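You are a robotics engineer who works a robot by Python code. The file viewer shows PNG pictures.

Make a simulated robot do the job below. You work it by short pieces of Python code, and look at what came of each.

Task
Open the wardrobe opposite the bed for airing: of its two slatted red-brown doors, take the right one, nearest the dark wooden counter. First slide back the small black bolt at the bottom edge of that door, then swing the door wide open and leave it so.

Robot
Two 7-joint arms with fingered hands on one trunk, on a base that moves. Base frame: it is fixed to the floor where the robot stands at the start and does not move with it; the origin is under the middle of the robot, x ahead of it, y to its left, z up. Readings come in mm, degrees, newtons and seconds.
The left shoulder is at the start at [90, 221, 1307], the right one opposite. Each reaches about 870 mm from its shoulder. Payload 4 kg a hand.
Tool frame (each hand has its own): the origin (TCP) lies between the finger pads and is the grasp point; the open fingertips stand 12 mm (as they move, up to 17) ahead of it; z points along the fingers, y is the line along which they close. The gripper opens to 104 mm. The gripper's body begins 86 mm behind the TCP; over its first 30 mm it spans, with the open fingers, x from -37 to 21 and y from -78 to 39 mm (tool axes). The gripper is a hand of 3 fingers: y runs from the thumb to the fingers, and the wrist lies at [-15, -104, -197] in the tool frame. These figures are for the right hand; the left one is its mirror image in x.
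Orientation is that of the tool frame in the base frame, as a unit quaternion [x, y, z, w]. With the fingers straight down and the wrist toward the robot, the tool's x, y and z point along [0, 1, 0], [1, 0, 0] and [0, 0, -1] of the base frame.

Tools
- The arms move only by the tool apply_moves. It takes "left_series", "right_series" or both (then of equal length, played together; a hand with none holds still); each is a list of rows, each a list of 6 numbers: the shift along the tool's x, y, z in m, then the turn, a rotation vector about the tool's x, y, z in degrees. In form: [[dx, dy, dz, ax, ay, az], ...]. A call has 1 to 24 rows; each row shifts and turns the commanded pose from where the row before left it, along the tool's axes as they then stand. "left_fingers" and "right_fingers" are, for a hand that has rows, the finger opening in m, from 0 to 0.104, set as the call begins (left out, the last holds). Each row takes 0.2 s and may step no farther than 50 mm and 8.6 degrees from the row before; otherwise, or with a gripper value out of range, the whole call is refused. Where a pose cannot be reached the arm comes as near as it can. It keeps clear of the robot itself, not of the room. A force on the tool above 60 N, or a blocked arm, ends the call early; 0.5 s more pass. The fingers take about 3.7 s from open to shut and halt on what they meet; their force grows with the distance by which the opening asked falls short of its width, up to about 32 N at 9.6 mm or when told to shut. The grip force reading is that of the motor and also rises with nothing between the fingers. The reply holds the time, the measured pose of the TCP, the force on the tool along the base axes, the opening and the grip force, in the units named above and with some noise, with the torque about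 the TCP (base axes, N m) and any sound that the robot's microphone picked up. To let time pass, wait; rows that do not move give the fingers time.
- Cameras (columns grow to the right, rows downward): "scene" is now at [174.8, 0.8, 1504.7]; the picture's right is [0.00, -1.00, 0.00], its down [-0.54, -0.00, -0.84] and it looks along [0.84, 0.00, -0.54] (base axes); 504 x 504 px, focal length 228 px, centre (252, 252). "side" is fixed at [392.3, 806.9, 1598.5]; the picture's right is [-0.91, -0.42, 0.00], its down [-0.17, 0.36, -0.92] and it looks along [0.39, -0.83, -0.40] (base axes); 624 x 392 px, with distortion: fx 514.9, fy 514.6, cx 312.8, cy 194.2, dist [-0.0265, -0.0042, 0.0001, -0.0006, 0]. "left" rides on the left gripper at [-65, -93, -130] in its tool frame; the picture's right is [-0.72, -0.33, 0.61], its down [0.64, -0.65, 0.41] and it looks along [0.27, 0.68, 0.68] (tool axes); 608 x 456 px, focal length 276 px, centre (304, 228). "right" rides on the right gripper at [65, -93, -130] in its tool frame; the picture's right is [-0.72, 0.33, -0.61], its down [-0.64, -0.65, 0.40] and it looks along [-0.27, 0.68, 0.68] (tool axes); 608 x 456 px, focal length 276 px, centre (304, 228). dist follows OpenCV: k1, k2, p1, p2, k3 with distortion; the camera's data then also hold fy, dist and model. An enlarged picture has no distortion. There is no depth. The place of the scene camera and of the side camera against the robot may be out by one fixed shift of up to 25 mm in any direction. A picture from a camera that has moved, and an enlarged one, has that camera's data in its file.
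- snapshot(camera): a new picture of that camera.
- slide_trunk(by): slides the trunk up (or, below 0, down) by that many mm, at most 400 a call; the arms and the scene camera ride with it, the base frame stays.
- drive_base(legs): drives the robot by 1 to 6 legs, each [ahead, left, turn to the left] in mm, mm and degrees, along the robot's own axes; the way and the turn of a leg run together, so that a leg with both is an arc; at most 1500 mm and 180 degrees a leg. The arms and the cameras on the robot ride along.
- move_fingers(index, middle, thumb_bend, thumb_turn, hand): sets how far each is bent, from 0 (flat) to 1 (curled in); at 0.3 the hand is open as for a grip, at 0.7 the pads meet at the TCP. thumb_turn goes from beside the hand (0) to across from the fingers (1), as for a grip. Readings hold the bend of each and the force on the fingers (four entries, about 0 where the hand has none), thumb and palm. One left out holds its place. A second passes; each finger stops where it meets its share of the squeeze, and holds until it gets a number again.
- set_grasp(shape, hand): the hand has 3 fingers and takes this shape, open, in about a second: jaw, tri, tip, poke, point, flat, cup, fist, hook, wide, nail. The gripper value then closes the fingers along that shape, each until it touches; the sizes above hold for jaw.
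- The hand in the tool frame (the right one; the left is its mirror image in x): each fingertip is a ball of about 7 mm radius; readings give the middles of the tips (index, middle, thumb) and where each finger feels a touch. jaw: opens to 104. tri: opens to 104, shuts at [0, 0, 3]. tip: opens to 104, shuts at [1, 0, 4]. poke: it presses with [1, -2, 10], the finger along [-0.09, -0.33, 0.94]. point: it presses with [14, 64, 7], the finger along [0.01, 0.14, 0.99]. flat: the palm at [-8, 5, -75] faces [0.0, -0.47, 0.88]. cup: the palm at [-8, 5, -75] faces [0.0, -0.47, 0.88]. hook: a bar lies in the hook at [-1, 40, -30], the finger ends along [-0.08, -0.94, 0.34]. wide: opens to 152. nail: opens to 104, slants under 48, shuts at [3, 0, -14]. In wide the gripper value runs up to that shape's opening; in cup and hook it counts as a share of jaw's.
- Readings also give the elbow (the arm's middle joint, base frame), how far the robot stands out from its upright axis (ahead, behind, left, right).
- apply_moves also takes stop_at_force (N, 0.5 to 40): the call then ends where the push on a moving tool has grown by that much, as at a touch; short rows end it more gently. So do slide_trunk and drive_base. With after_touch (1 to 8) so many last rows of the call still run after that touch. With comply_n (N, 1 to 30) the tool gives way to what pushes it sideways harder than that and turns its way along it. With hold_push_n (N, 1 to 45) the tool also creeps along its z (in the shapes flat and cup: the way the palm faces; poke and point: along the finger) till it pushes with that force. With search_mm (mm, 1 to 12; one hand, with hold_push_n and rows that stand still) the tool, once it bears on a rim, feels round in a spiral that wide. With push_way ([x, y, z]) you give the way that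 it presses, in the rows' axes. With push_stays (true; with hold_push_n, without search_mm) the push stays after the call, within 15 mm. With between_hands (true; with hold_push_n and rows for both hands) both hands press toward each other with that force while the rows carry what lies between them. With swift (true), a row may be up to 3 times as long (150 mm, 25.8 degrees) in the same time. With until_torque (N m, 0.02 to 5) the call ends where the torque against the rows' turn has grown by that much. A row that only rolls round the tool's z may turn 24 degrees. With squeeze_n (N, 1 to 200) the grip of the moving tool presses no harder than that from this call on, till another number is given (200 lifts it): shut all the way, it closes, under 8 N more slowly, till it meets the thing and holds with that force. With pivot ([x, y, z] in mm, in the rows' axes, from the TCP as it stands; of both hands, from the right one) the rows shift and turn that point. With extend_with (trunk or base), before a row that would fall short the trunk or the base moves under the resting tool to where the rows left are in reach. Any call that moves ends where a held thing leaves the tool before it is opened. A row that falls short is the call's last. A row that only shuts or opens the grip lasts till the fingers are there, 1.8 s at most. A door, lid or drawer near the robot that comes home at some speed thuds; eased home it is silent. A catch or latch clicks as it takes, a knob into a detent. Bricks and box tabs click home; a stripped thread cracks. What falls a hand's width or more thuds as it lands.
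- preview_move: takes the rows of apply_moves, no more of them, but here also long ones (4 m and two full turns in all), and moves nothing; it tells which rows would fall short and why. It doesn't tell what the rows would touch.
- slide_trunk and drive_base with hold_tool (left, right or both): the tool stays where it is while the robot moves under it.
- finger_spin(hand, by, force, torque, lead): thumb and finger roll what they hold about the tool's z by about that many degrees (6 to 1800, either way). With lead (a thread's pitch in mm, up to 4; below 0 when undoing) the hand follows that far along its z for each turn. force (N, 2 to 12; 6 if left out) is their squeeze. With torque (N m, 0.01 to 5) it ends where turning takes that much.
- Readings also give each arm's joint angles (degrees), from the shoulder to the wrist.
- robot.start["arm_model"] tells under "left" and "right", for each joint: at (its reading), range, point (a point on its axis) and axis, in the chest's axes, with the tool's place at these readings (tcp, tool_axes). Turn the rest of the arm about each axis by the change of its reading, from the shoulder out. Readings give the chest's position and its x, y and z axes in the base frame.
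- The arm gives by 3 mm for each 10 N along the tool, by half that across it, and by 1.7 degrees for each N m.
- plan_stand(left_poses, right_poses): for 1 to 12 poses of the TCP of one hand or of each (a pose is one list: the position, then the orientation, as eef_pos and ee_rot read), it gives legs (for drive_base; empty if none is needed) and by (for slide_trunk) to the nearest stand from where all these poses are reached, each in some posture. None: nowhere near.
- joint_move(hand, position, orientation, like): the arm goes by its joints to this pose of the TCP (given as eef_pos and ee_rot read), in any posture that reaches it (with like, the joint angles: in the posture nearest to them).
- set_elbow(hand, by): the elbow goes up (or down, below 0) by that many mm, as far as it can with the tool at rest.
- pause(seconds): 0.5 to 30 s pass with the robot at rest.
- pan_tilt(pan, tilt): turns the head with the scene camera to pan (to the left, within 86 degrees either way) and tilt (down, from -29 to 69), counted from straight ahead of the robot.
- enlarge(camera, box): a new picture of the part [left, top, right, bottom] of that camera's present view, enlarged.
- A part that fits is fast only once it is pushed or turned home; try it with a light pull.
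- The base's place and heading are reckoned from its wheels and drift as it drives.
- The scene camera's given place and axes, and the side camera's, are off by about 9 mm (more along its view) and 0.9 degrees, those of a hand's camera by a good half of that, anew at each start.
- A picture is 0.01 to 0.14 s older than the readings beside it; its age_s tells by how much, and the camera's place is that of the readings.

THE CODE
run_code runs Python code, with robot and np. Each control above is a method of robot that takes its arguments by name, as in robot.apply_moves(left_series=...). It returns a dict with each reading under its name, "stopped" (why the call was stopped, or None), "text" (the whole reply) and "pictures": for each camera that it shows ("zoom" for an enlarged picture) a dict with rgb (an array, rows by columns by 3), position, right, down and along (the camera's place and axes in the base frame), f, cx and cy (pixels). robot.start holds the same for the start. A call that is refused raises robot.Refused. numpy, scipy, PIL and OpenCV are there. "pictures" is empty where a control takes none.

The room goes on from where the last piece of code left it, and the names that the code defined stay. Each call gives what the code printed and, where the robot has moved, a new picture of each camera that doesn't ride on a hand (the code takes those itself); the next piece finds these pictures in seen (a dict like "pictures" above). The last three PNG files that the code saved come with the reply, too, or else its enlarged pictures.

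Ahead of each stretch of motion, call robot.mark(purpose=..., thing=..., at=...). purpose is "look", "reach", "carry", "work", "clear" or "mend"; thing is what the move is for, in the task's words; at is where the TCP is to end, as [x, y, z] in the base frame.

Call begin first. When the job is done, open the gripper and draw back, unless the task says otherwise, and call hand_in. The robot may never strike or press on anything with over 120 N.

Request:
begin()

```text
The code runs in /workdir/runs/start0.
time: 0.0
left_eef_pos: [480.1, 208.2, 1281.6]
left_ee_rot: [0.707, 0.707, -0.001, -0.001]
left_force: [-0.4, -0.7, -0.1]
left_moment: [0.03, 0.04, 0.01]
left_finger_gap: 103.7
left_finger_force: 0.1
left_shape: jaw
left_bend: [0.3, 0.3, 0.3, 0.97]
left_finger forces: [0.1, 0.0, 0.0, 0.0, 0.0, 0.0]
left_fingertips: [[-5.7, 57.6, 2.0], [11.3, 59.2, 3.9], [0.1, -58.8, 2.5]]
left_joint angles: [70.7, 79.7, -33.2, 128.5, 81.4, -95.0, 63.3]
left_elbow: [250.9, 492.1, 1360.7]
right_eef_pos: [493.9, -136.0, 1322.2]
right_ee_rot: [0.707, 0.707, 0.0, 0.0]
right_force: [-0.9, -0.5, -0.2]
right_moment: [0.0, -0.01, -0.02]
right_finger_gap: 103.7
right_finger_force: 0.1
right_shape: jaw
right_bend: [0.3, 0.3, 0.3, 0.97]
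right_finger forces: [0.0, 0.0, 0.0, 0.0, 0.0, 0.0]
right_fingertips: [[6.1, 57.7, 3.3], [-11.1, 59.1, 4.5], [0.9, -59.1, 1.6]]
right_joint angles: [85.8, 65.7, -41.2, 120.6, -99.7, 103.2, -110.5]
right_elbow: [316.3, -434.8, 1382.7]
trunk travel left (down, up): [-709.0, 231.0]
robot x, y, heading: [-2.0, -2.2, 0.2]
stands out: [571.0, 342.0, 564.0, 507.0]
chest position: [1.7, 0.0, 1293.4]
chest axes: [[1.0, 0.0, -0.0024], [0.0, 1.0, -0.0003], [0.0024, 0.0003, 1.0]]
head pan, tilt: [0.2, 32.6]
at 0 s; pictures: scene, side
```

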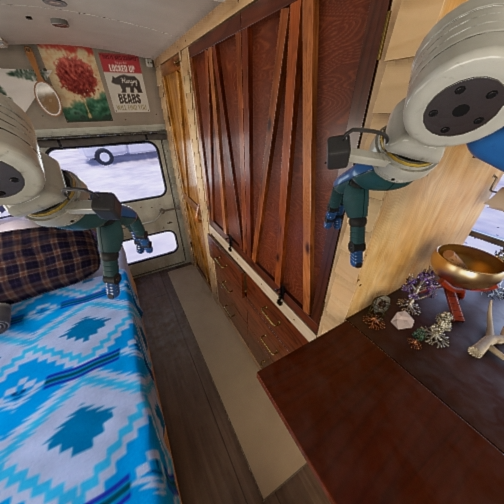

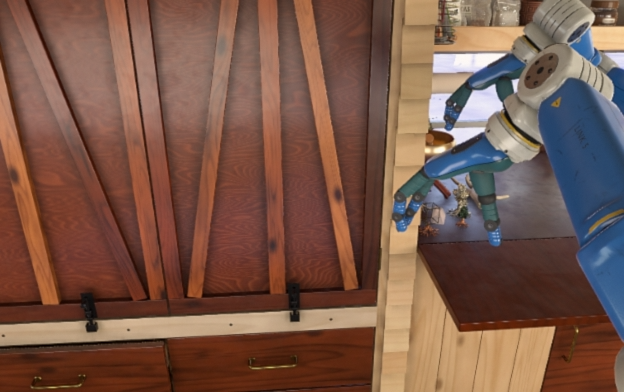

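```python
import json
from PIL import Image
s=robot.start
print({k:(v if k not in('pictures','text') else '...') for k,v in s.items()})
for k,p in s['pictures'].items():
    print(k,{a:b for a,b in p.items() if a!='rgb'})
z1=robot.enlarge(camera='scene',box=[240,250,324,334])
z2=robot.enlarge(camera='side',box=[242,268,346,333])
print(z1['text'])
print({a:b for a,b in z1['pictures']['zoom'].items() if a!='rgb'})
print({a:b for a,b in z2['pictures']['zoom'].items() if a!='rgb'})
```

```text
{'stopped': None, 'text': '...', 'time': 0.0, 'left_eef_pos': [480.1, 208.2, 1281.6], 'left_ee_rot': [0.707, 0.707, -0.001, -0.001], 'left_force': [-0.4, -0.7, -0.1], 'left_moment': [0.03, 0.04, 0.01], 'left_finger_gap': 103.7, 'left_finger_force': 0.1, 'left_shape': 'jaw', 'left_bend': [0.3, 0.3, 0.3, 0.97], 'left_finger forces': [0.1, 0.0, 0.0, 0.0, 0.0, 0.0], 'left_fingertips': [[-5.7, 57.6, 2.0], [11.3, 59.2, 3.9], [0.1, -58.8, 2.5]], 'left_joint angles': [70.7, 79.7, -33.2, 128.5, 81.4, -95.0, 63.3], 'left_elbow': [250.9, 492.1, 1360.7], 'right_eef_pos': [493.9, -136.0, 1322.2], 'right_ee_rot': [0.707, 0.707, 0.0, 0.0], 'right_force': [-0.9, -0.5, -0.2], 'right_moment': [0.0, -0.01, -0.02], 'right_finger_gap': 103.7, 'right_finger_force': 0.1, 'right_shape': 'jaw', 'right_bend': [0.3, 0.3, 0.3, 0.97], 'right_finger forces': [0.0, 0.0, 0.0, 0.0, 0.0, 0.0], 'right_fingertips': [[6.1, 57.7, 3.3], [-11.1, 59.1, 4.5], [0.9, -59.1, 1.6]], 'right_joint angles': [85.8, 65.7, -41.2, 120.6, -99.7, 103.2, -110.5], 'right_elbow': [316.3, -434.8, 1382.7], 'trunk travel left (down, up)': [-709.0, 231.0], 'robot x, y, heading': [-2.0, -2.2, 0.2], 'stands out': [571.0, 342.0, 564.0, 507.0], 'chest position': [1.7, 0.0, 1293.4], 'chest axes': [[1.0, 0.0, -0.0024], [0.0, 1.0, -0.0003], [0.0024, 0.0003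, 1.0]], 'head pan, tilt': [0.2, 32.6], 'pictures': '...', 'arm_model': {'left': {'at': [70.65, 79.7, -33.22, 128.48, 81.45, -94.98, 63.31], 'range': [[-66.0, 170.0], [-23.0, 147.0], [-147.0, 147.0], [2.0, 144.0], [-164.0, 164.0], [-115.0, 115.0], [-172.0, 172.0]], 'point': [[66.9, 154.6, 1.1], [86.4, 220.5, 14.4], [128.2, 306.2, 25.6], [247.7, 493.3, 67.7], [302.8, 415.1, 115.1], [369.0, 221.5, 189.0], [402.2, 221.5, 145.2]], 'axis': [[0.0007, -0.9552, -0.2958], [0.3291, -0.2791, 0.9021], [-0.4352, -0.8926, -0.1174], [0.5207, -0.1432, -0.8416], [-0.3042, 0.89, -0.3396], [-0.7114, -0.4494, -0.5404], [-0.6048, -0.0003, 0.7964]], 'slides': [False, False, False, False, False, False, False], 'tcp': [474.2, 206.4, -7.8], 'tool_axes': [[-0.0004, 1.0, 0.0], [1.0, 0.0004, 0.0038], [0.0038, 0.0, -1.0]]}, 'right': {'at': [85.82, 65.74, -41.17, 120.61, -99.73, 103.15, -110.52], 'range': [[-66.0, 170.0], [-23.0, 147.0], [-147.0, 147.0], [2.0, 144.0], [-164.0, 164.0], [-115.0, 115.0], [-172.0, 172.0]], 'point': [[66.9, -155.4, 1.0], [87.5, -219.8, 19.3], [150.8, -289.9, 36.3], [315.0, -434.7, 92.5], [354.1, -350.6, 145.3], [383.1, -152.2, 229.8], [416.4, -152.1, 186.0]], 'axis': [[-0.0007, -0.9554, 0.2952], [-0.0706, -0.2944, -0.9531], [0.6598, -0.7304, 0.1767], [-0.5167, -0.2702, 0.8124], [0.1336, 0.9118, 0.3882], [-0.7463, 0.3504, -0.566], [0.6046, 0.001, -0.7965]], 'slides': [False, False, False, False, False, False, False], 'tcp': [488.3, -136.9, 33.0], 'tool_axes': [[-0.0007, 1.0, 0.0007], [1.0, 0.0007, 0.0035], [0.0035, 0.0007, -1.0]]}}}
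scene {'position': array([1.7480e+02, 8.0000e-01, 1.5047e+03]), 'right': array([ 2.7e-03, -1.0e+00,  3.0e-04]), 'down': array([-0.5405, -0.0017, -0.8414]), 'along': array([ 0.8413,  0.0021, -0.5405]), 'f': 227.7, 'cx': 252.0, 'cy': 252.0, 'age_s': 0.095}
right {'position': array([ 401.6,  -72. , 1451.3]), 'right': array([ 0.3277, -0.7192,  0.6126]), 'down': array([-0.6532, -0.6409, -0.4031]), 'along': array([ 0.6826, -0.2681, -0.6799]), 'f': 276.4, 'cx': 304.0, 'cy': 228.0, 'age_s': 0.095}
left {'position': array([ 386.6,  141.9, 1411.4]), 'right': array([-0.3259, -0.7192, -0.6136]), 'down': array([-0.6536,  0.6404, -0.4033]), 'along': array([ 0.6831,  0.2696, -0.6788]), 'f': 276.4, 'cx': 304.0, 'cy': 228.0, 'age_s': 0.09}
side {'position': array([ 392.3,  806.9, 1598.5]), 'right': array([-0.9057, -0.4239,  0.    ]), 'down': array([-0.1697,  0.3627, -0.9163]), 'along': array([ 0.3884, -0.8299, -0.4004]), 'f': 514.9, 'cx': 312.8, 'cy': 194.2, 'fy': 514.6, 'dist': array([-0.0265, -0.0042,  0.0001, -0.0006,  0.    ]), 'model': 'radial', 'age_s': 0.076}
6.00 times; it has an f, cx and cy of its own
{'position': array([1.7480e+02, 8.0000e-01, 1.5047e+03]), 'right': array([ 2.7e-03, -1.0e+00,  3.0e-04]), 'down': array([-0.5405, -0.0017, -0.8414]), 'along': array([ 0.8413,  0.0021, -0.5405]), 'f': 1366.2, 'cx': 72.0, 'cy': 12.0, 'age_s': 0.095}
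{'position': array([ 392.3,  806.9, 1598.5]), 'right': array([-0.9057, -0.4239,  0.    ]), 'down': array([-0.1697,  0.3627, -0.9163]), 'along': array([ 0.3884, -0.8299, -0.4004]), 'f': 3063.5, 'cx': 424.0, 'cy': -439.8, 'age_s': 0.076}
at 0 s; pictures: 002_zoom.png, 003_zoom.png
```

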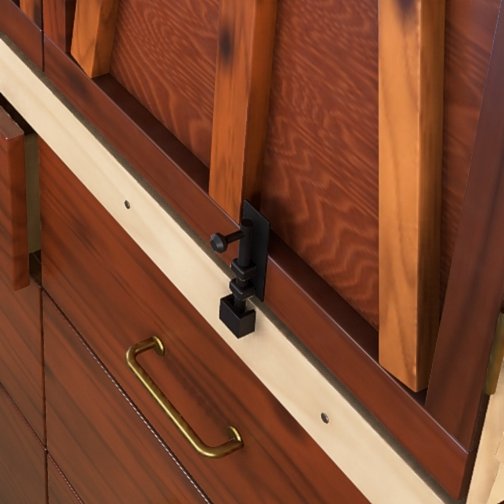

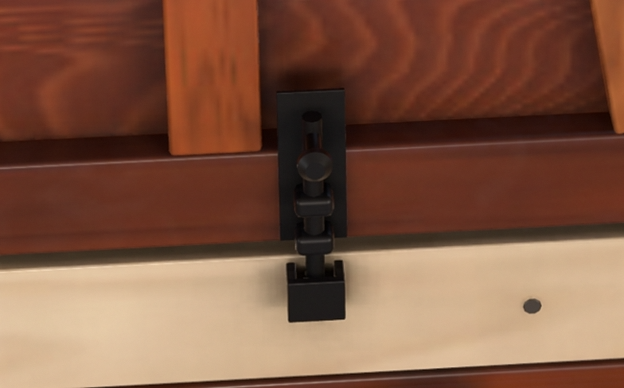

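```python
Z={}
def zoom(cam,box,name=None):
    r=robot.enlarge(camera=cam,box=box)
    p=r['pictures']['zoom']
    if name: Z[name]=p
    return p
Z['s_bolt']=z1['pictures']['zoom'];Z['d_bolt']=z2['pictures']['zoom']
zoom('scene',[180,0,430,250],'s_top')
zoom('scene',[200,190,370,360],'s_bot')
zoom('side',[130,192,448,392],'d_bot')
```

```text
at 0 s; pictures: 004_zoom.png, 005_zoom.png, 006_zoom.png
```

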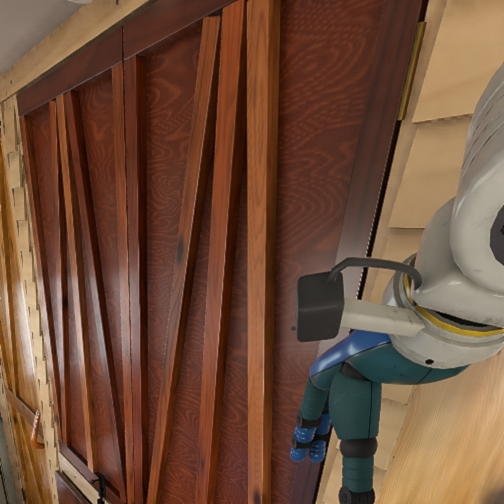

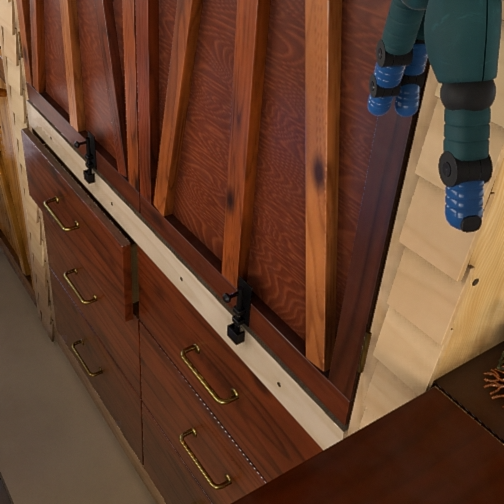

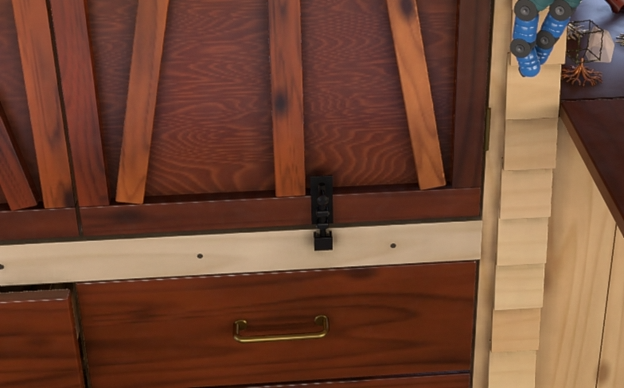

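```python
import cv2
Z['scene0']=s['pictures']['scene'];Z['side0']=s['pictures']['side']
def ray(p,u,v):
    if 'dist' in p and p.get('dist') is not None:
        K=np.array([[p['f'],0,p['cx']],[0,p.get('fy',p['f']),p['cy']],[0,0,1]])
        x,y=cv2.undistortPoints(np.array([[[u,v]]],float),K,np.array(p['dist']))[0,0]
    else:
        x=(u-p['cx'])/p['f'];y=(v-p['cy'])/p['f']
    d=x*np.array(p['right'])+y*np.array(p['down'])+np.array(p['along'])
    return np.array(p['position'],float),d/np.linalg.norm(d)
def tri(*obs):
    A=np.zeros((3,3));b=np.zeros(3);R=[]
    for n,u,v in obs:
        o,d=ray(Z[n] if isinstance(n,str) else n,u,v);R.append((o,d))
        M=np.eye(3)-np.outer(d,d);A+=M;b+=M@o
    X=np.linalg.solve(A,b)
    return X,[float(np.linalg.norm(np.cross(X-o,d))) for o,d in R]
def proj(p,X):
    p=Z[p] if isinstance(p,str) else p
    d=np.array(X,float)-p['position']
    z=d@p['along'];return np.array([p['cx']+p['f']*(d@p['right'])/z,p['cy']+p['f']*(d@p['down'])/z])
def onplane(n,u,v,p0,nn):
    o,d=ray(Z[n] if isinstance(n,str) else n,u,v);nn=np.array(nn,float)
    return o+d*((np.array(p0)-o)@nn)/(d@nn)
np.set_printoptions(precision=1,suppress=True)
pts={'knob':[('s_bolt',218,242),('d_bolt',314,166)],
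'screwR':[('s_bolt',325,418),('d_bolt',532,306)],
'screwL':[('s_bolt',128,204),('d_bot',200,256)],
'LL':[('s_bolt',44,72),('d_bot',80,236)],
'LR':[('s_bot',346,428),('d_bot',481,216)],
'hinge':[('s_bot',366,352),('d_bot',488,130)],
'keeperBL':[('s_bolt',220,319),('d_bolt',289,321)],
'keeperBR':[('s_bolt',238,338),('d_bolt',345,319)],
'plateTL':[('s_bolt',244,200),('d_bolt',277,92)],
'plateTR':[('s_bolt',268,222),('d_bolt',344,89)],
'slat3BL':[('s_bolt',379,362),('d_bot',420,190)],
'slat3BR':[('s_bolt',417,392),('d_bot',445,186)],
'slat1BR':[('s_bolt',91,78),('d_bot',142,204)],
'counterCorner':[('scene0',257,373),('side0',459,324)],
'knobL':[('s_bot',77,145),('side0',88,306)],
}
P={}
for k,o in pts.items():
    P[k],e=tri(*o);print(k,P[k],np.round(e,1))
```

```text
knob [860.7 -95.9 887.5] [4.6 4.6]
screwR [ 795.  -166.7  792. ] [4.8 4.8]
screwL [1010.8  -42.9  791.4] [4.8 4.8]
LL [1141.6   26.2  827.7] [4.9 4.9]
LR [ 697.6 -227.5  828.9] [4.6 4.6]
hinge [ 696.3 -229.1  957.5] [4. 4.]
keeperBL [ 877.2 -104.   800.5] [5.3 5.3]
keeperBR [ 857.  -114.5  801.5] [4.6 4.6]
plateTL [ 886.6 -115.   902.7] [5.3 5.3]
plateTR [ 863.3 -128.3  903.2] [4.9 4.9]
slat3BL [ 768.2 -187.5  873.2] [4.4 4.4]
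slat3BR [ 740.9 -204.6  876.9] [4.2 4.2]
slat1BR [1071.1  -13.4  871.7] [4.9 4.9]
counterCorner [470.  -11.8 991.3] [6.5 6.5]
knobL [1268.5  146.   891.4] [3.6 3.6]
at 0 s; pictures: none, as the robot has not moved
```

```python
for c in ('left','right'):
    r=robot.snapshot(camera=c);p=r['pictures'][c];Z[c+'0']=p
    Image.fromarray(p['rgb']).resize((1216,912),Image.LANCZOS).save(c+'0.png')
Image.fromarray(Z['scene0']['rgb']).resize((1008,1008),Image.LANCZOS).save('scene0.png')
```

```text
at 0 s; pictures: left0.png, right0.png, scene0.png
```

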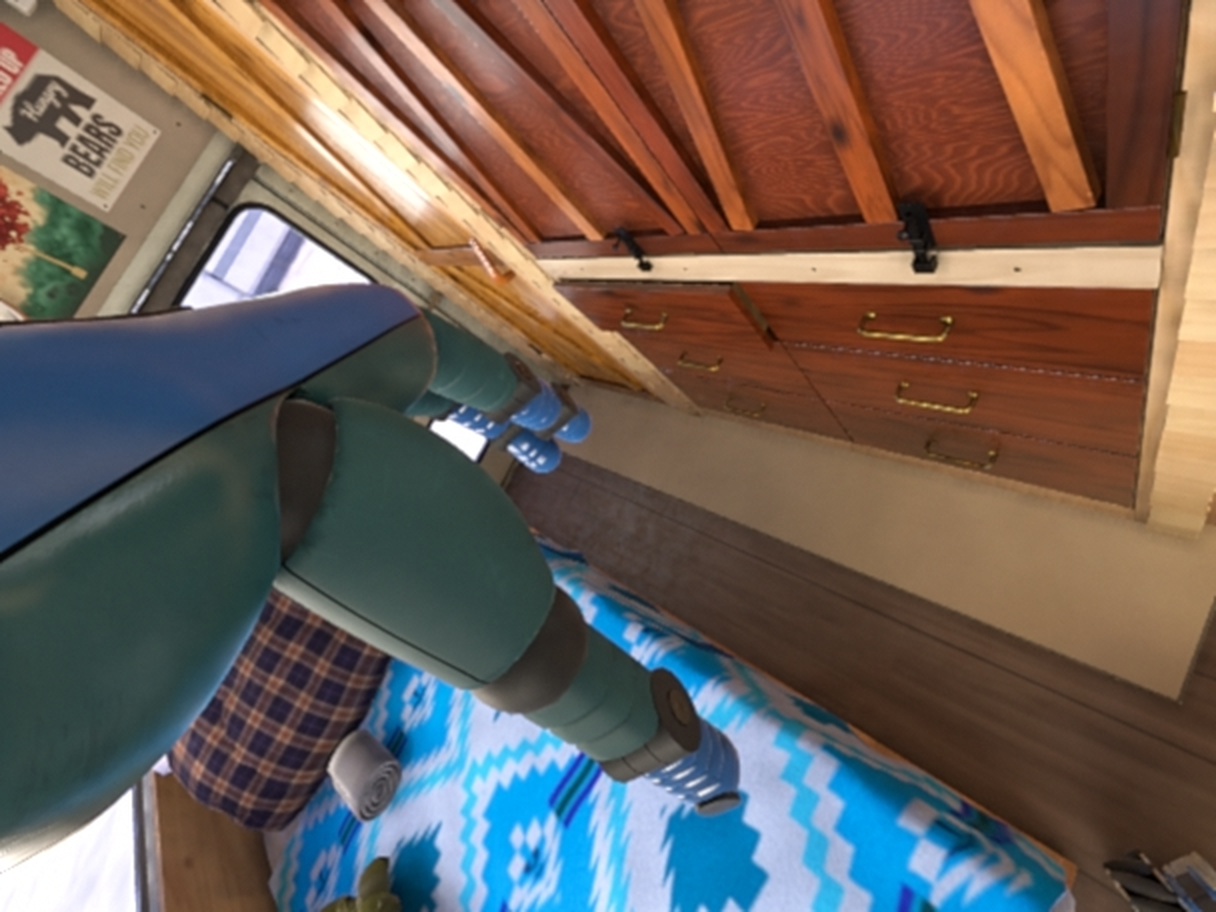

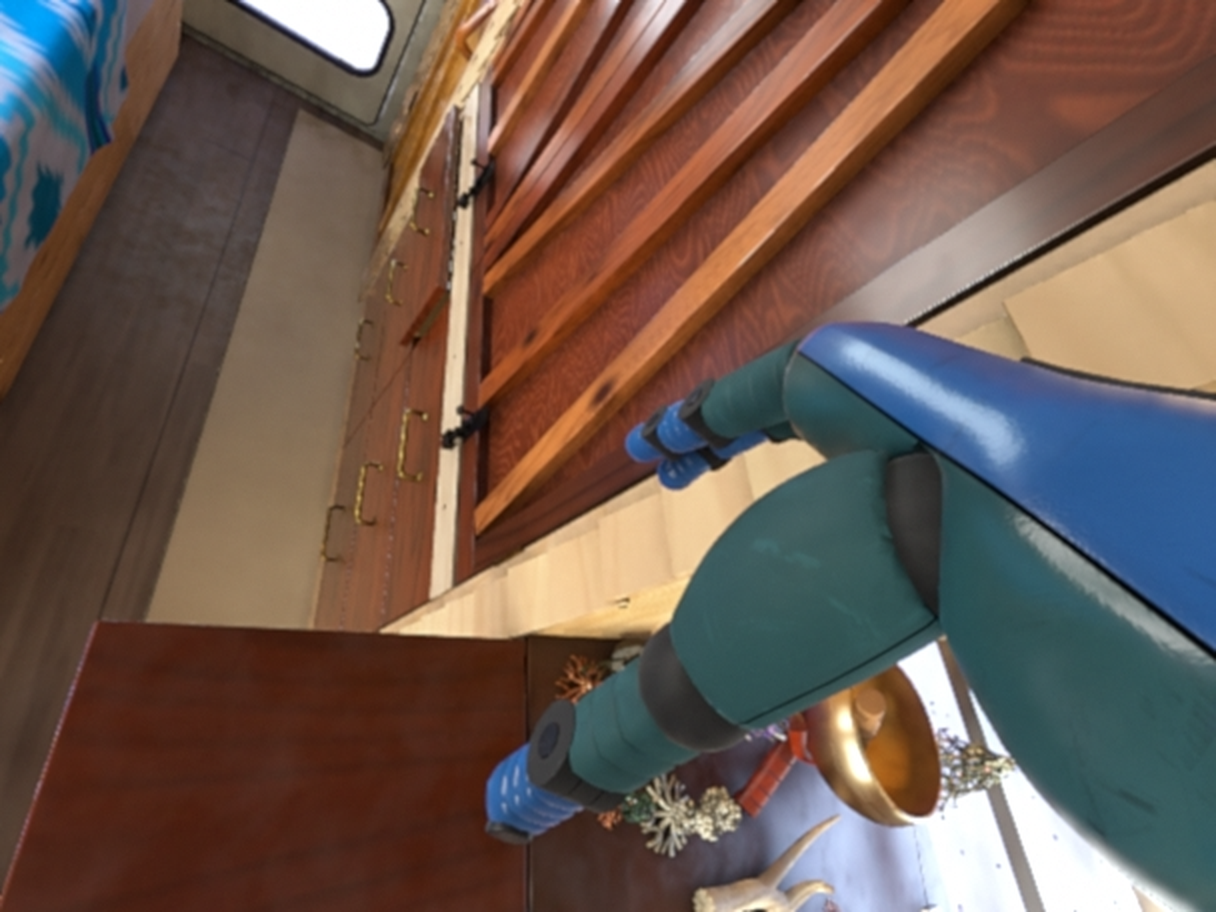

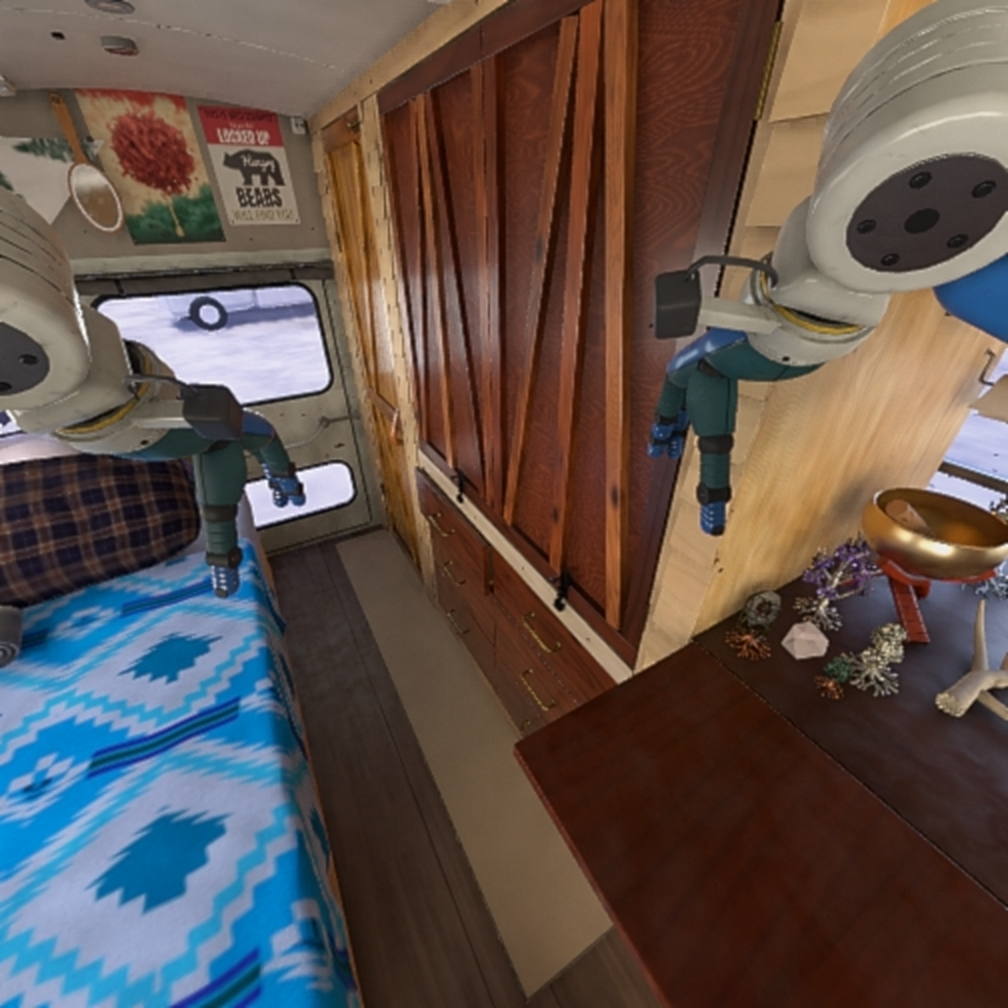

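```python
zoom('left',[408,80,509,156],'l_bolt')
zoom('right',[182,175,283,251],'r_bolt')
zoom('left',[456,342,608,456],'l_base')
```

```text
at 0 s; pictures: 009_zoom.png, 010_zoom.png, 011_zoom.png
```

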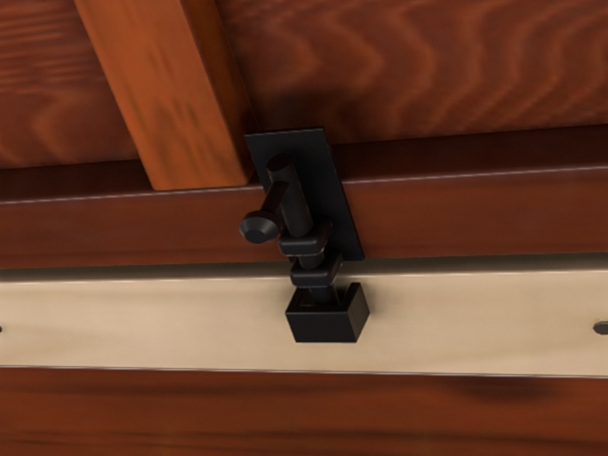

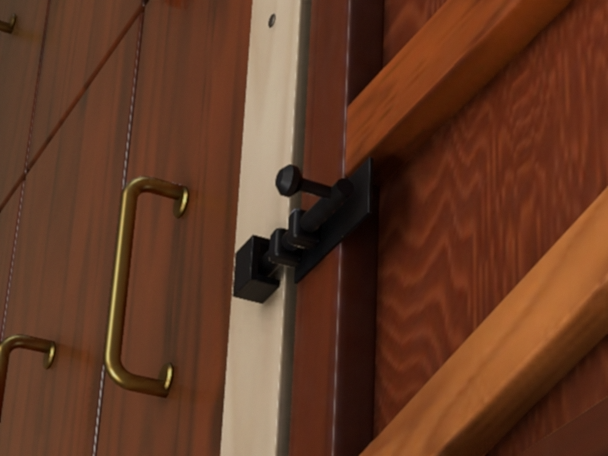

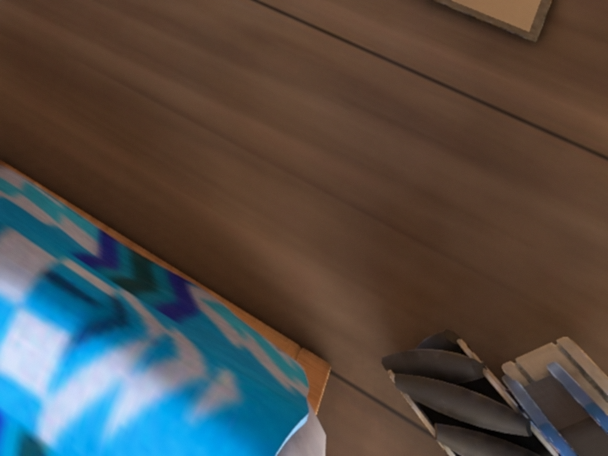

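```python
from scipy.spatial.transform import Rotation as Rot
from scipy.optimize import least_squares
camof=lambda n:{'s':'scene','d':'side','l':'left','r':'right'}[n[0]] if n[1]=='_' else n[:-1]
obs={
'knob':[('s_bolt',218,242),('d_bolt',314,166),('l_bolt',259,227),('r_bolt',289,180)],
'screwR':[('s_bolt',325,418),('d_bolt',532,306),('l_bolt',602,328)],
'screwL':[('s_bolt',128,204),('d_bot',200,256),('r_bolt',272,21),('left0',407,134.7)],
'LL':[('s_bolt',44,72),('d_bot',80,236),('left0',361,126)],
'LR':[('s_bot',346,428),('d_bot',481,216),('left0',580,121.5)],
'hinge':[('s_bot',366,352),('d_bot',488,130),('left0',589,62)],
'keeperBL':[('s_bolt',220,319),('d_bolt',289,321),('l_bolt',296,342),('r_bolt',236,254)],
'keeperBR':[('s_bolt',238,338),('d_bolt',345,319),('l_bolt',356,342),('r_bolt',233,295)],
'plateTL':[('s_bolt',244,200),('d_bolt',277,92),('l_bolt',245,135),('r_bolt',370,157)],
'plateTR':[('s_bolt',268,222),('d_bolt',344,89),('l_bolt',322,128),('r_bolt',368,213)],
'plateBR':[('s_bolt',263,302),('d_bolt',347,237),('l_bolt',364,260),('r_bolt',296,283)],
'rodtop':[('s_bolt',246,223),('d_bolt',312,117),('l_bolt',278,163),('r_bolt',343,188)],
'slat3BL':[('s_bolt',379,362),('d_bot',420,190),('left0',526,106)],
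'slat3BR':[('s_bolt',417,392),('d_bot',445,186),('left0',547,104),('right0',238,267)],
'slat2BL':[('s_bolt',209,196),('d_bolt',170,154),('l_bolt',154,190),('r_bolt',347,108)],
'slat2BR':[('d_bolt',261,151),('l_bolt',246,185),('r_bolt',343,173)],
'counterCorner':[('scene0',257.5,372.5),('side0',459,324),('right0',49,311)],
'rugcorner':[('scene0',263.5,500),('l_base',535,40)],
'rugfar':[('scene0',167.5,272),('right0',149,55)],
}
cams=['scene','side','left','right'];sig={'scene':(15,.9),'side':(15,.9),'left':(5,.5),'right':(5,.5)}
names=list(obs)
X0=np.array([tri(*obs[k])[0] for k in names])
def res(x):
    c=x[:24].reshape(4,6);X=x[24:].reshape(-1,3);r=[]
    for i,k in enumerate(cams):
        r+=list(c[i,:3]/(sig[k][0]/1.5))+list(c[i,3:]/(sig[k][1]/1.5))
    for j,k in enumerate(names):
        for n,u,v in obs[k]:
            i=cams.index(camof(n));o,d=ray(Z[n],u,v)
            o=o+c[i,:3];d=Rot.from_rotvec(np.radians(c[i,3:])).apply(d)
            e=(X[j]-o)/np.linalg.norm(X[j]-o)-d
            r+=list(e*Z[n]['f']/(1.5 if n[1]=='_' else 0.8))
    g=lambda k:X[names.index(k)]
    r+=[(g('LL')[2]-g('LR')[2])/1.5,(g('screwL')[2]-g('screwR')[2])/.7,(g('rugcorner')[2]-5)/5,(g('rugfar')[2]-5)/5]
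    return np.array(r)
sol=least_squares(res,np.r_[np.zeros(24),X0.ravel()])
C=dict(zip(cams,sol.x[:24].reshape(4,6)));P=dict(zip(names,sol.x[24:].reshape(-1,3)))
print(sol.cost,C)
U=P['LL']-P['LR'];U[2]=0;U/=np.linalg.norm(U);V=np.array([-U[1],U[0],0]);ZZ=np.array([0,0,1.])
print(np.degrees(np.arctan2(U[1],U[0])))
H=P['hinge'].copy();H[2]=0
room=lambda X:np.array([(np.array(X)-H)@U,(np.array(X)-H)@V,X[2]])
base=lambda q:H+q[0]*U+q[1]*V+q[2]*ZZ
for k in names: print(k,P[k],room(P[k]))
def corr(n):
    p=dict(Z[n]);c=C[camof(n)];R=Rot.from_rotvec(np.radians(c[3:]))
    p['position']=p['position']+c[:3]
    for a in('right','down','along'):p[a]=R.apply(p[a])
    return p
print('robot',room([0,0,0]))
# bed frame foot on the floor (right cam), frame top edge
for uv in [(90,18),(45,113),(2,198)]:
    print('bed foot',room(onplane(corr('right0'),*uv,[0,0,0],ZZ)))
for z in (200,300,400,500,600):
    print(z,'bed corner',room(onplane(corr('l_base'),331,365,[0,0,z],ZZ)),'scene edge',room(onplane(corr('scene0'),178,500,[0,0,z],ZZ)),room(onplane(corr('right0'),2,198,[0,0,z],ZZ)))
print('wheel',onplane(corr('l_base'),385,360,[0,0,110],ZZ),onplane(corr('l_base'),450,332,[0,0,110],ZZ))
print('counter',[room(onplane(corr('scene0'),*uv,P['counterCorner'],ZZ)) for uv in [(334,502),(347,319),(317,340)]])
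```

```text
10.738036847015854 {'scene': array([ 1.7,  1.6,  6. ,  0.6,  0.1, -0.1]), 'side': array([-9.7,  4.8,  0.1,  0.2, -0.1,  0.2]), 'left': array([-1.4, -0.8, -2.2, -0.1,  0.1, -0.2]), 'right': array([ 2.3,  0.1,  1.2, -0.1, -0.1, -0.1])}
29.639713596839314
knob [858.6 -88.5 887.3] [208.6  34.8 887.3]
screwR [ 792.8 -157.3  792.3] [117.4   7.5 792.3]
screwL [1008.1  -33.8  792.3] [365.6   8.3 792.3]
LL [1139.7   34.8  828.3] [513.9   2.9 828.3]
LR [ 695.1 -218.1  828.2] [  2.4   2.9 828.2]
hinge [ 694.5 -221.9  957.2] [  0.    0.  957.2]
keeperBL [874.7 -94.7 801.2] [219.5  21.5 801.2]
keeperBR [ 854.6 -105.5  801.9] [196.7  21.9 801.9]
plateTL [ 884.5 -107.5  902.7] [221.7   5.4 902.7]
plateTR [ 861.  -121.3  902.5] [194.5   5.  902.5]
plateBR [ 861.5 -121.9  829.8] [194.6   4.3 829.8]
rodtop [ 868.7 -107.4  895.4] [208.   13.3 895.4]
slat3BL [ 765.9 -179.3  873.2] [ 83.1   1.6 873.2]
slat3BR [ 738.7 -196.1  876.6] [ 51.2   0.5 876.6]
slat2BL [924.1 -88.  873.2] [265.8   2.8 873.2]
slat2BR [ 891.5 -104.9  874.4] [229.    4.2 874.4]
counterCorner [468.   -4.3 992.1] [-89.3 301.1 992.1]
rugcorner [431.3 -36.8   5.6] [-137.2  291.     5.6]
rugfar [2119.3  932.8    5.1] [1809.4  298.9    5.1]
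robot [-493.9  536.3    0. ]
bed foot [1862.4  639.8    0. ]
bed foot [1022.4  623.1    0. ]
bed foot [530.1 620.4   0. ]
200 bed corner [-94.6 593.7 200. ] scene edge [  7.6 605.2 200. ] [432.6 572.7 200. ]
300 bed corner [-94.1 583.4 300. ] scene edge [-18.8 593.5 300. ] [383.8 548.9 300. ]
400 bed corner [-93.7 573.  400. ] scene edge [-45.3 581.7 400. ] [335. 525. 400.]
500 bed corner [-93.3 562.6 500. ] scene edge [-71.8 570.  500. ] [286.2 501.2 500. ]
600 bed corner [-92.8 552.3 600. ] scene edge [-98.2 558.2 600. ] [237.4 477.3 600. ]
wheel [303.8 220.9 110. ] [302.8 170.6 110. ]
counter [array([-324.1,  301.8,  992.1]), array([-83.9,  -1.8, 992.1]), array([-93.3, 121.4, 992.1])]
at 0 s; pictures: none, as the robot has not moved
```

```python
def quat(x,y,z): return Rot.from_matrix(np.array([x,y,z]).T).as_quat()
q=quat(-ZZ,U,-V)
r=robot.plan_stand(left_poses=[list(base([208,28,887]))+list(q)])
print(r['text'])
robot.mark(purpose='look',thing='floor round the base, beside the bed',at=s['left_eef_pos'])
r=robot.pan_tilt(pan=80,tilt=65)
print(r['text'][:200]); print(r['pictures'].keys())
p=robot.snapshot(camera='scene')['pictures']['scene'];Z['scene1']=p
Image.fromarray(p['rgb']).resize((1008,1008),Image.LANCZOS).save('scene1.png')
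print({a:b for a,b in p.items() if a!='rgb'})
```

```text
legs: [[0.0, 0.0, -30.0]]
by: -300.0
time: 1.9
left_eef_pos: [480.0, 208.3, 1281.3]
left_ee_rot: [0.707, 0.707, -0.001, 0.0]
left_force: [-0.7, -0.2, 0.6]
left_moment: [0.0, -0.03, -0.02]
left_finger_gap: 103.7
left_finger_force: 0.1
lef
dict_keys([])
{'position': array([  67. ,   76.1, 1447.4]), 'right': array([ 1. , -0.2, -0. ]), 'down': array([-0.2, -0.9, -0.4]), 'along': array([ 0.1,  0.4, -0.9]), 'f': 227.7, 'cx': 252.0, 'cy': 252.0, 'age_s': 0.093}
at 2 s; pictures: scene, side, scene1.png
```

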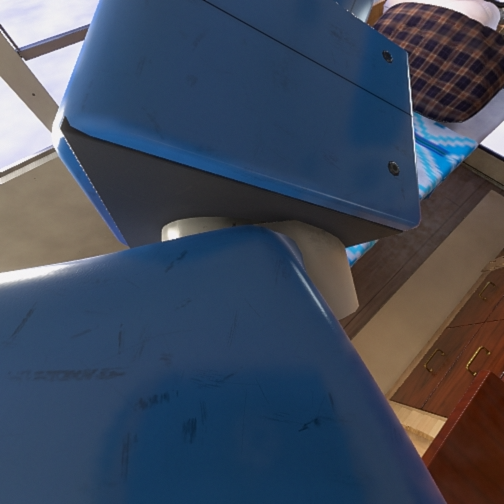

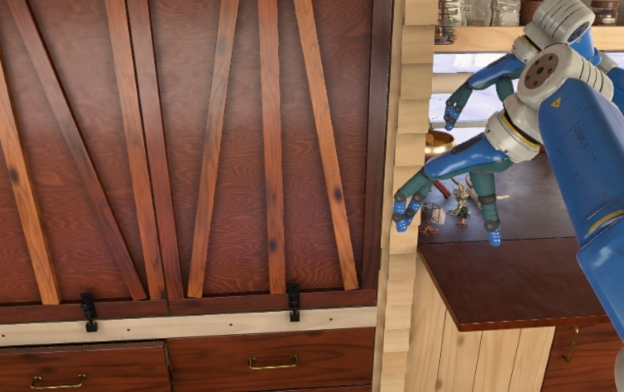

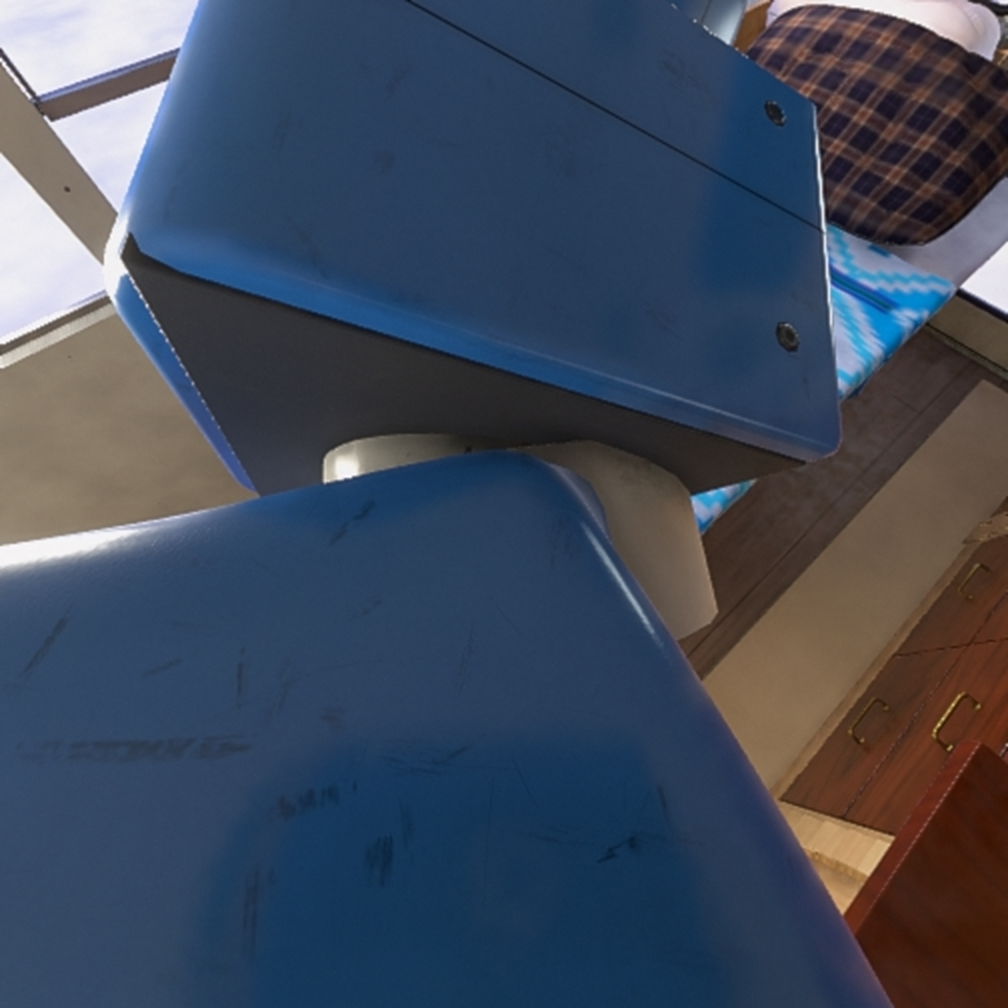

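```python
robot.mark(purpose='look',thing='dark wooden counter',at=s['left_eef_pos'])
r=robot.pan_tilt(pan=-40,tilt=45)
p=robot.snapshot(camera='scene')['pictures']['scene'];Z['scene2']=p
Image.fromarray(p['rgb']).resize((1008,1008),Image.LANCZOS).save('scene2.png')
print({a:b for a,b in p.items() if a!='rgb'})
```

```text
{'position': array([ 136.3,  -69. , 1479.7]), 'right': array([-0.6, -0.8,  0. ]), 'down': array([-0.5,  0.5, -0.7]), 'along': array([ 0.5, -0.5, -0.7]), 'f': 227.7, 'cx': 252.0, 'cy': 252.0, 'age_s': 0.094}
at 4 s; pictures: scene, side, scene2.png
```

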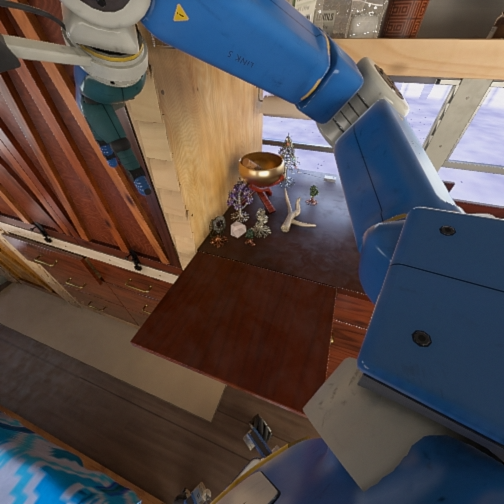

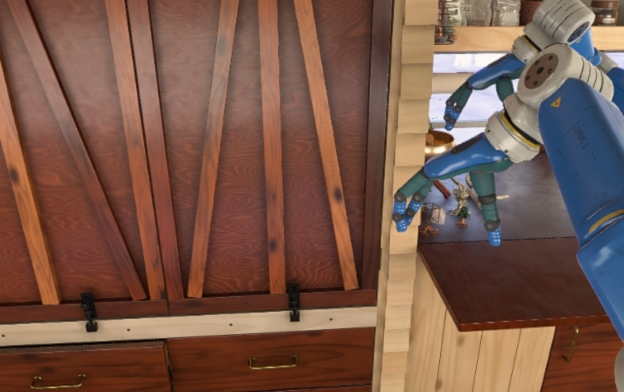

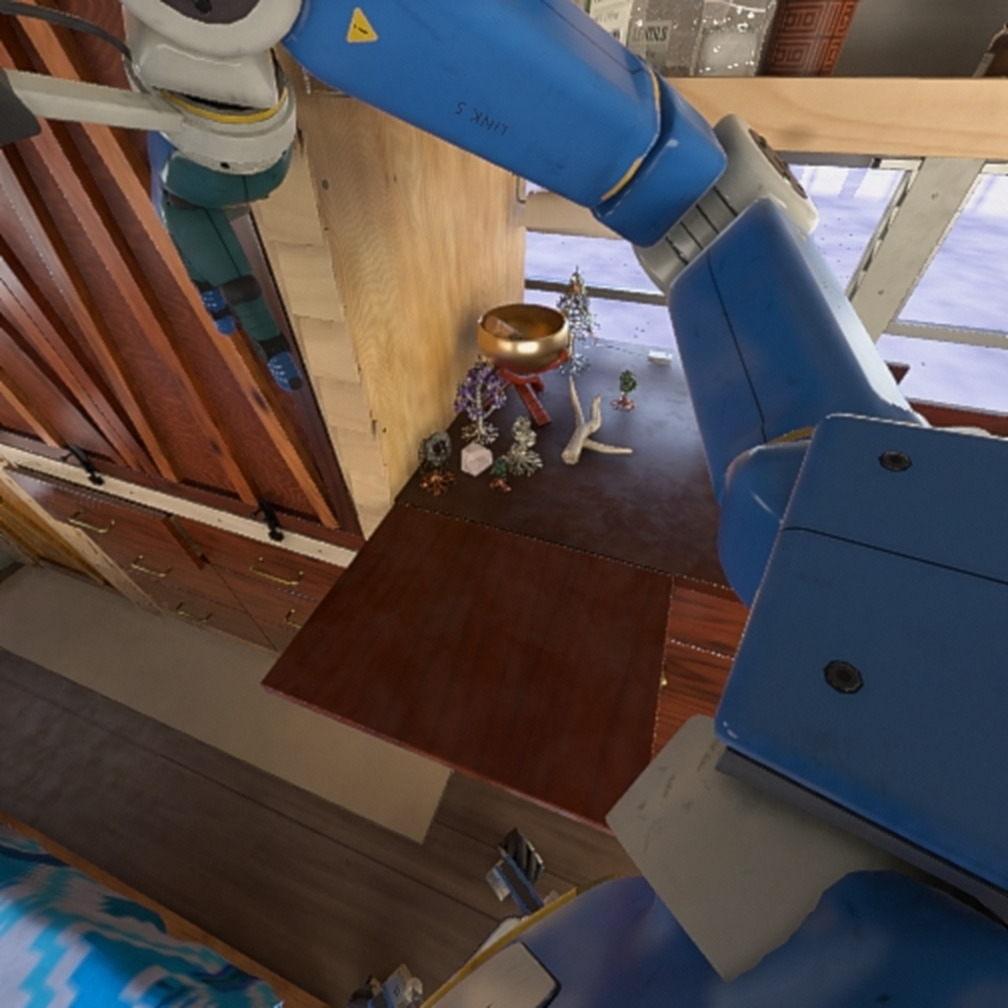

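```python
p2=Z['scene2']
print('knob proj',proj(p2,P['knob'])*2,'corner',proj(p2,P['counterCorner'])*2)
for nm,uv,z in [('wheelR',(516,828),100),('wheelR2',(545,862),100),('wheelL',(372,976),100),('wheelL2',(352,995),100),('leaf',(671,577),992),('leaf2',(653,757),992),('leaf3',(608,828),992),('bed',(250,975),300),('bed',(5,818),300),('baseedge',(575,890),300),('baseedge',(440,975),300)]:
    X=onplane(p2,uv[0]/2,uv[1]/2,[0,0,z],ZZ);print(nm,X,room(X))
X,e=tri((p2,800/2,75/2),(corr('side0'),605,25));print('tin',room(X),e)
X,e=tri((p2,577/2,268/2),(corr('right0'),507,384));print('tree',room(X),e)
X,e=tri((p2,572/2,378/2),(corr('right0'),419,409));print('antler',room(X),e)
zoom('scene',[100,354,350,504],'s2_base')
for v in (-200,-300,-400,-500): print(v,room(onplane(p2,420,39,base([0,v,0]),V)),room(onplane(corr('side0'),480,27,base([0,v,0]),V)))
```

```text
knob proj [253.2 513. ] corner [261.5 681.5]
wheelR [ 290.6 -241.2  100. ] [-360.5  183.   100. ]
wheelR2 [ 195.1 -250.1  100. ] [-448.   222.4  100. ]
wheelL [291.6 159.9 100. ] [-161.4  531.   100. ]
wheelL2 [293.7 204.6 100. ] [-137.4  568.9  100. ]
leaf [ 264.7 -462.3  992. ] [-492.5    3.6  992. ]
leaf2 [ 148.1 -269.5  992. ] [-498.4  228.8  992. ]
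leaf3 [ 138.5 -192.2  992. ] [-468.6  300.7  992. ]
bed [411.4 294.1 300. ] [  9.1 588.5 300. ]
bed [992.7 618.9 300. ] [675.  583.3 300. ]
baseedge [ 116.5 -239.   300. ] [-510.8  270.9  300. ]
baseedge [191.5  32.4 300. ] [-311.5  469.7  300. ]
tin [-447.4   -5.1 1480.4] [12.701047859293006, 12.701047859292737]
tree [-230.3 -446.6 1199.9] [3.074277862382595, 3.074277862382551]
antler [-265.4 -342.3 1050. ] [0.17745917068694825, 0.17745917068690156]
-200 [-495.2 -200.  1460.7] [-257.9 -200.  1469.3]
-300 [-509.2 -300.  1457.6] [-297.6 -300.  1459. ]
-400 [-523.3 -400.  1454.5] [-337.4 -400.  1448.7]
-500 [-537.3 -500.  1451.4] [-377.1 -500.  1438.4]
at 4 s; pictures: 019_zoom.png
```

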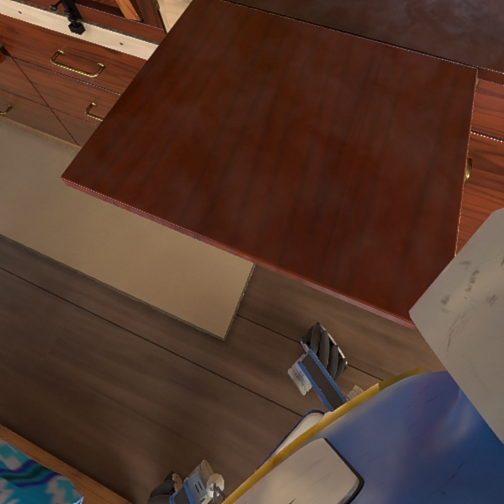

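```python
def show(r,h='left'):
    print('t',r['time'],'stopped',r['stopped'])
    print(' tcp',r[h+'_eef_pos'],'room',room(r[h+'_eef_pos']),'rot',r[h+'_ee_rot'])
    F=np.array(r[h+'_force']);print(' F(u,v,z)',np.array([F@U,F@V,F[2]]),'M',r[h+'_moment'],'gap',r[h+'_finger_gap'],'grip',r[h+'_finger_force'],r[h+'_finger forces'])
    print(' tips',r[h+'_fingertips'],'q',r[h+'_joint angles'],'elbow room',room(r[h+'_elbow']))
    print(' base',r['robot x, y, heading'],'chest',r['chest position'],'out',r['stands out'])
    ex={k:v for k,v in r.items() if k not in s}
    if ex: print(' extra',ex)
robot.mark(purpose='reach',thing='small black bolt of the right door',at=list(map(float,P['knob'])))
r=robot.drive_base(legs=[[0,0,-35]]);show(r)
if r['stopped'] is None:
    r=robot.slide_trunk(by=-120);show(r)
    r=robot.pan_tilt(pan=35,tilt=30)
print(r['text'])
```

```text
t 6.7 stopped None
 tcp [512.7, -104.2, 1281.1] room [ -99.8  192.2 1281.1] rot [0.886, 0.463, -0.001, 0.0]
 F(u,v,z) [-0.7  0.6  0.4] M [0.01, 0.0, 0.02] gap 103.7 grip 0.1 [0.1, 0.0, 0.0, 0.0, 0.0, 0.0]
 tips [[-5.7, 57.6, 2.0], [11.3, 59.2, 3.9], [0.1, -58.8, 2.5]] q [70.6, 79.7, -33.2, 128.5, 81.5, -95.0, 63.3] elbow room [  60.6  523.2 1362.5]
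 base [2.6, -0.7, -34.9] chest [1.8, -0.8, 1292.8] out [571.0, 342.0, 565.0, 506.0]
t 8.7 stopped None
 tcp [513.4, -103.9, 1162.9] room [ -99.   192.1 1162.9] rot [0.886, 0.463, -0.001, 0.0]
 F(u,v,z) [ 0.9  0.4 -0.1] M [-0.01, -0.02, 0.0] gap 103.7 grip 0.0 [0.0, 0.0, 0.0, 0.0, 0.0, 0.0]
 tips [[-5.7, 57.6, 2.0], [11.3, 59.2, 3.9], [0.1, -58.8, 2.5]] q [70.7, 79.7, -33.3, 128.4, 81.5, -94.9, 63.2] elbow room [  61.4  522.7 1240.8]
 base [2.6, -0.8, -34.9] chest [3.1, -1.1, 1172.4] out [570.0, 342.0, 564.0, 507.0]
time: 10.6
left_eef_pos: [513.9, -103.3, 1160.4]
left_ee_rot: [0.886, 0.463, -0.001, 0.0]
left_force: [0.2, 0.3, 0.2]
left_moment: [0.05, 0.02, -0.03]
left_finger_gap: 103.7
left_finger_force: 0.1
left_shape: jaw
left_bend: [0.3, 0.3, 0.3, 0.97]
left_finger forces: [0.0, 0.1, 0.0, 0.0, 0.0, 0.0]
left_fingertips: [[-5.7, 57.6, 2.0], [11.3, 59.2, 3.9], [0.1, -58.8, 2.5]]
left_joint angles: [70.7, 79.7, -33.3, 128.4, 81.5, -94.9, 63.2]
left_elbow: [489.4, 262.8, 1240.8]
right_eef_pos: [329.0, -394.2, 1202.7]
right_ee_rot: [0.886, 0.463, 0.0, -0.001]
right_force: [0.0, 1.1, -0.5]
right_moment: [0.01, -0.01, 0.02]
right_finger_gap: 103.7
right_finger_force: 0.1
right_shape: jaw
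right_bend: [0.3, 0.3, 0.3, 0.97]
right_finger forces: [0.0, 0.1, 0.0, 0.1, 0.0, 0.1]
right_fingertips: [[6.1, 57.7, 3.3], [-11.1, 59.1, 4.5], [0.9, -59.1, 1.6]]
right_joint angles: [85.9, 65.7, -41.2, 120.5, -99.7, 103.2, -110.5]
right_elbow: [13.7, -539.3, 1263.8]
trunk travel left (down, up): [-589.0, 351.0]
robot x, y, heading: [2.5, -0.8, -34.9]
stands out: [570.0, 342.0, 564.0, 507.0]
chest position: [3.4, -1.2, 1172.4]
chest axes: [[0.8211, -0.5708, -0.0024], [0.5708, 0.8211, -0.0004], [0.0022, -0.0011, 1.0]]
head pan, tilt: [35.0, 30.0]
at 11 s; pictures: scene, side
```

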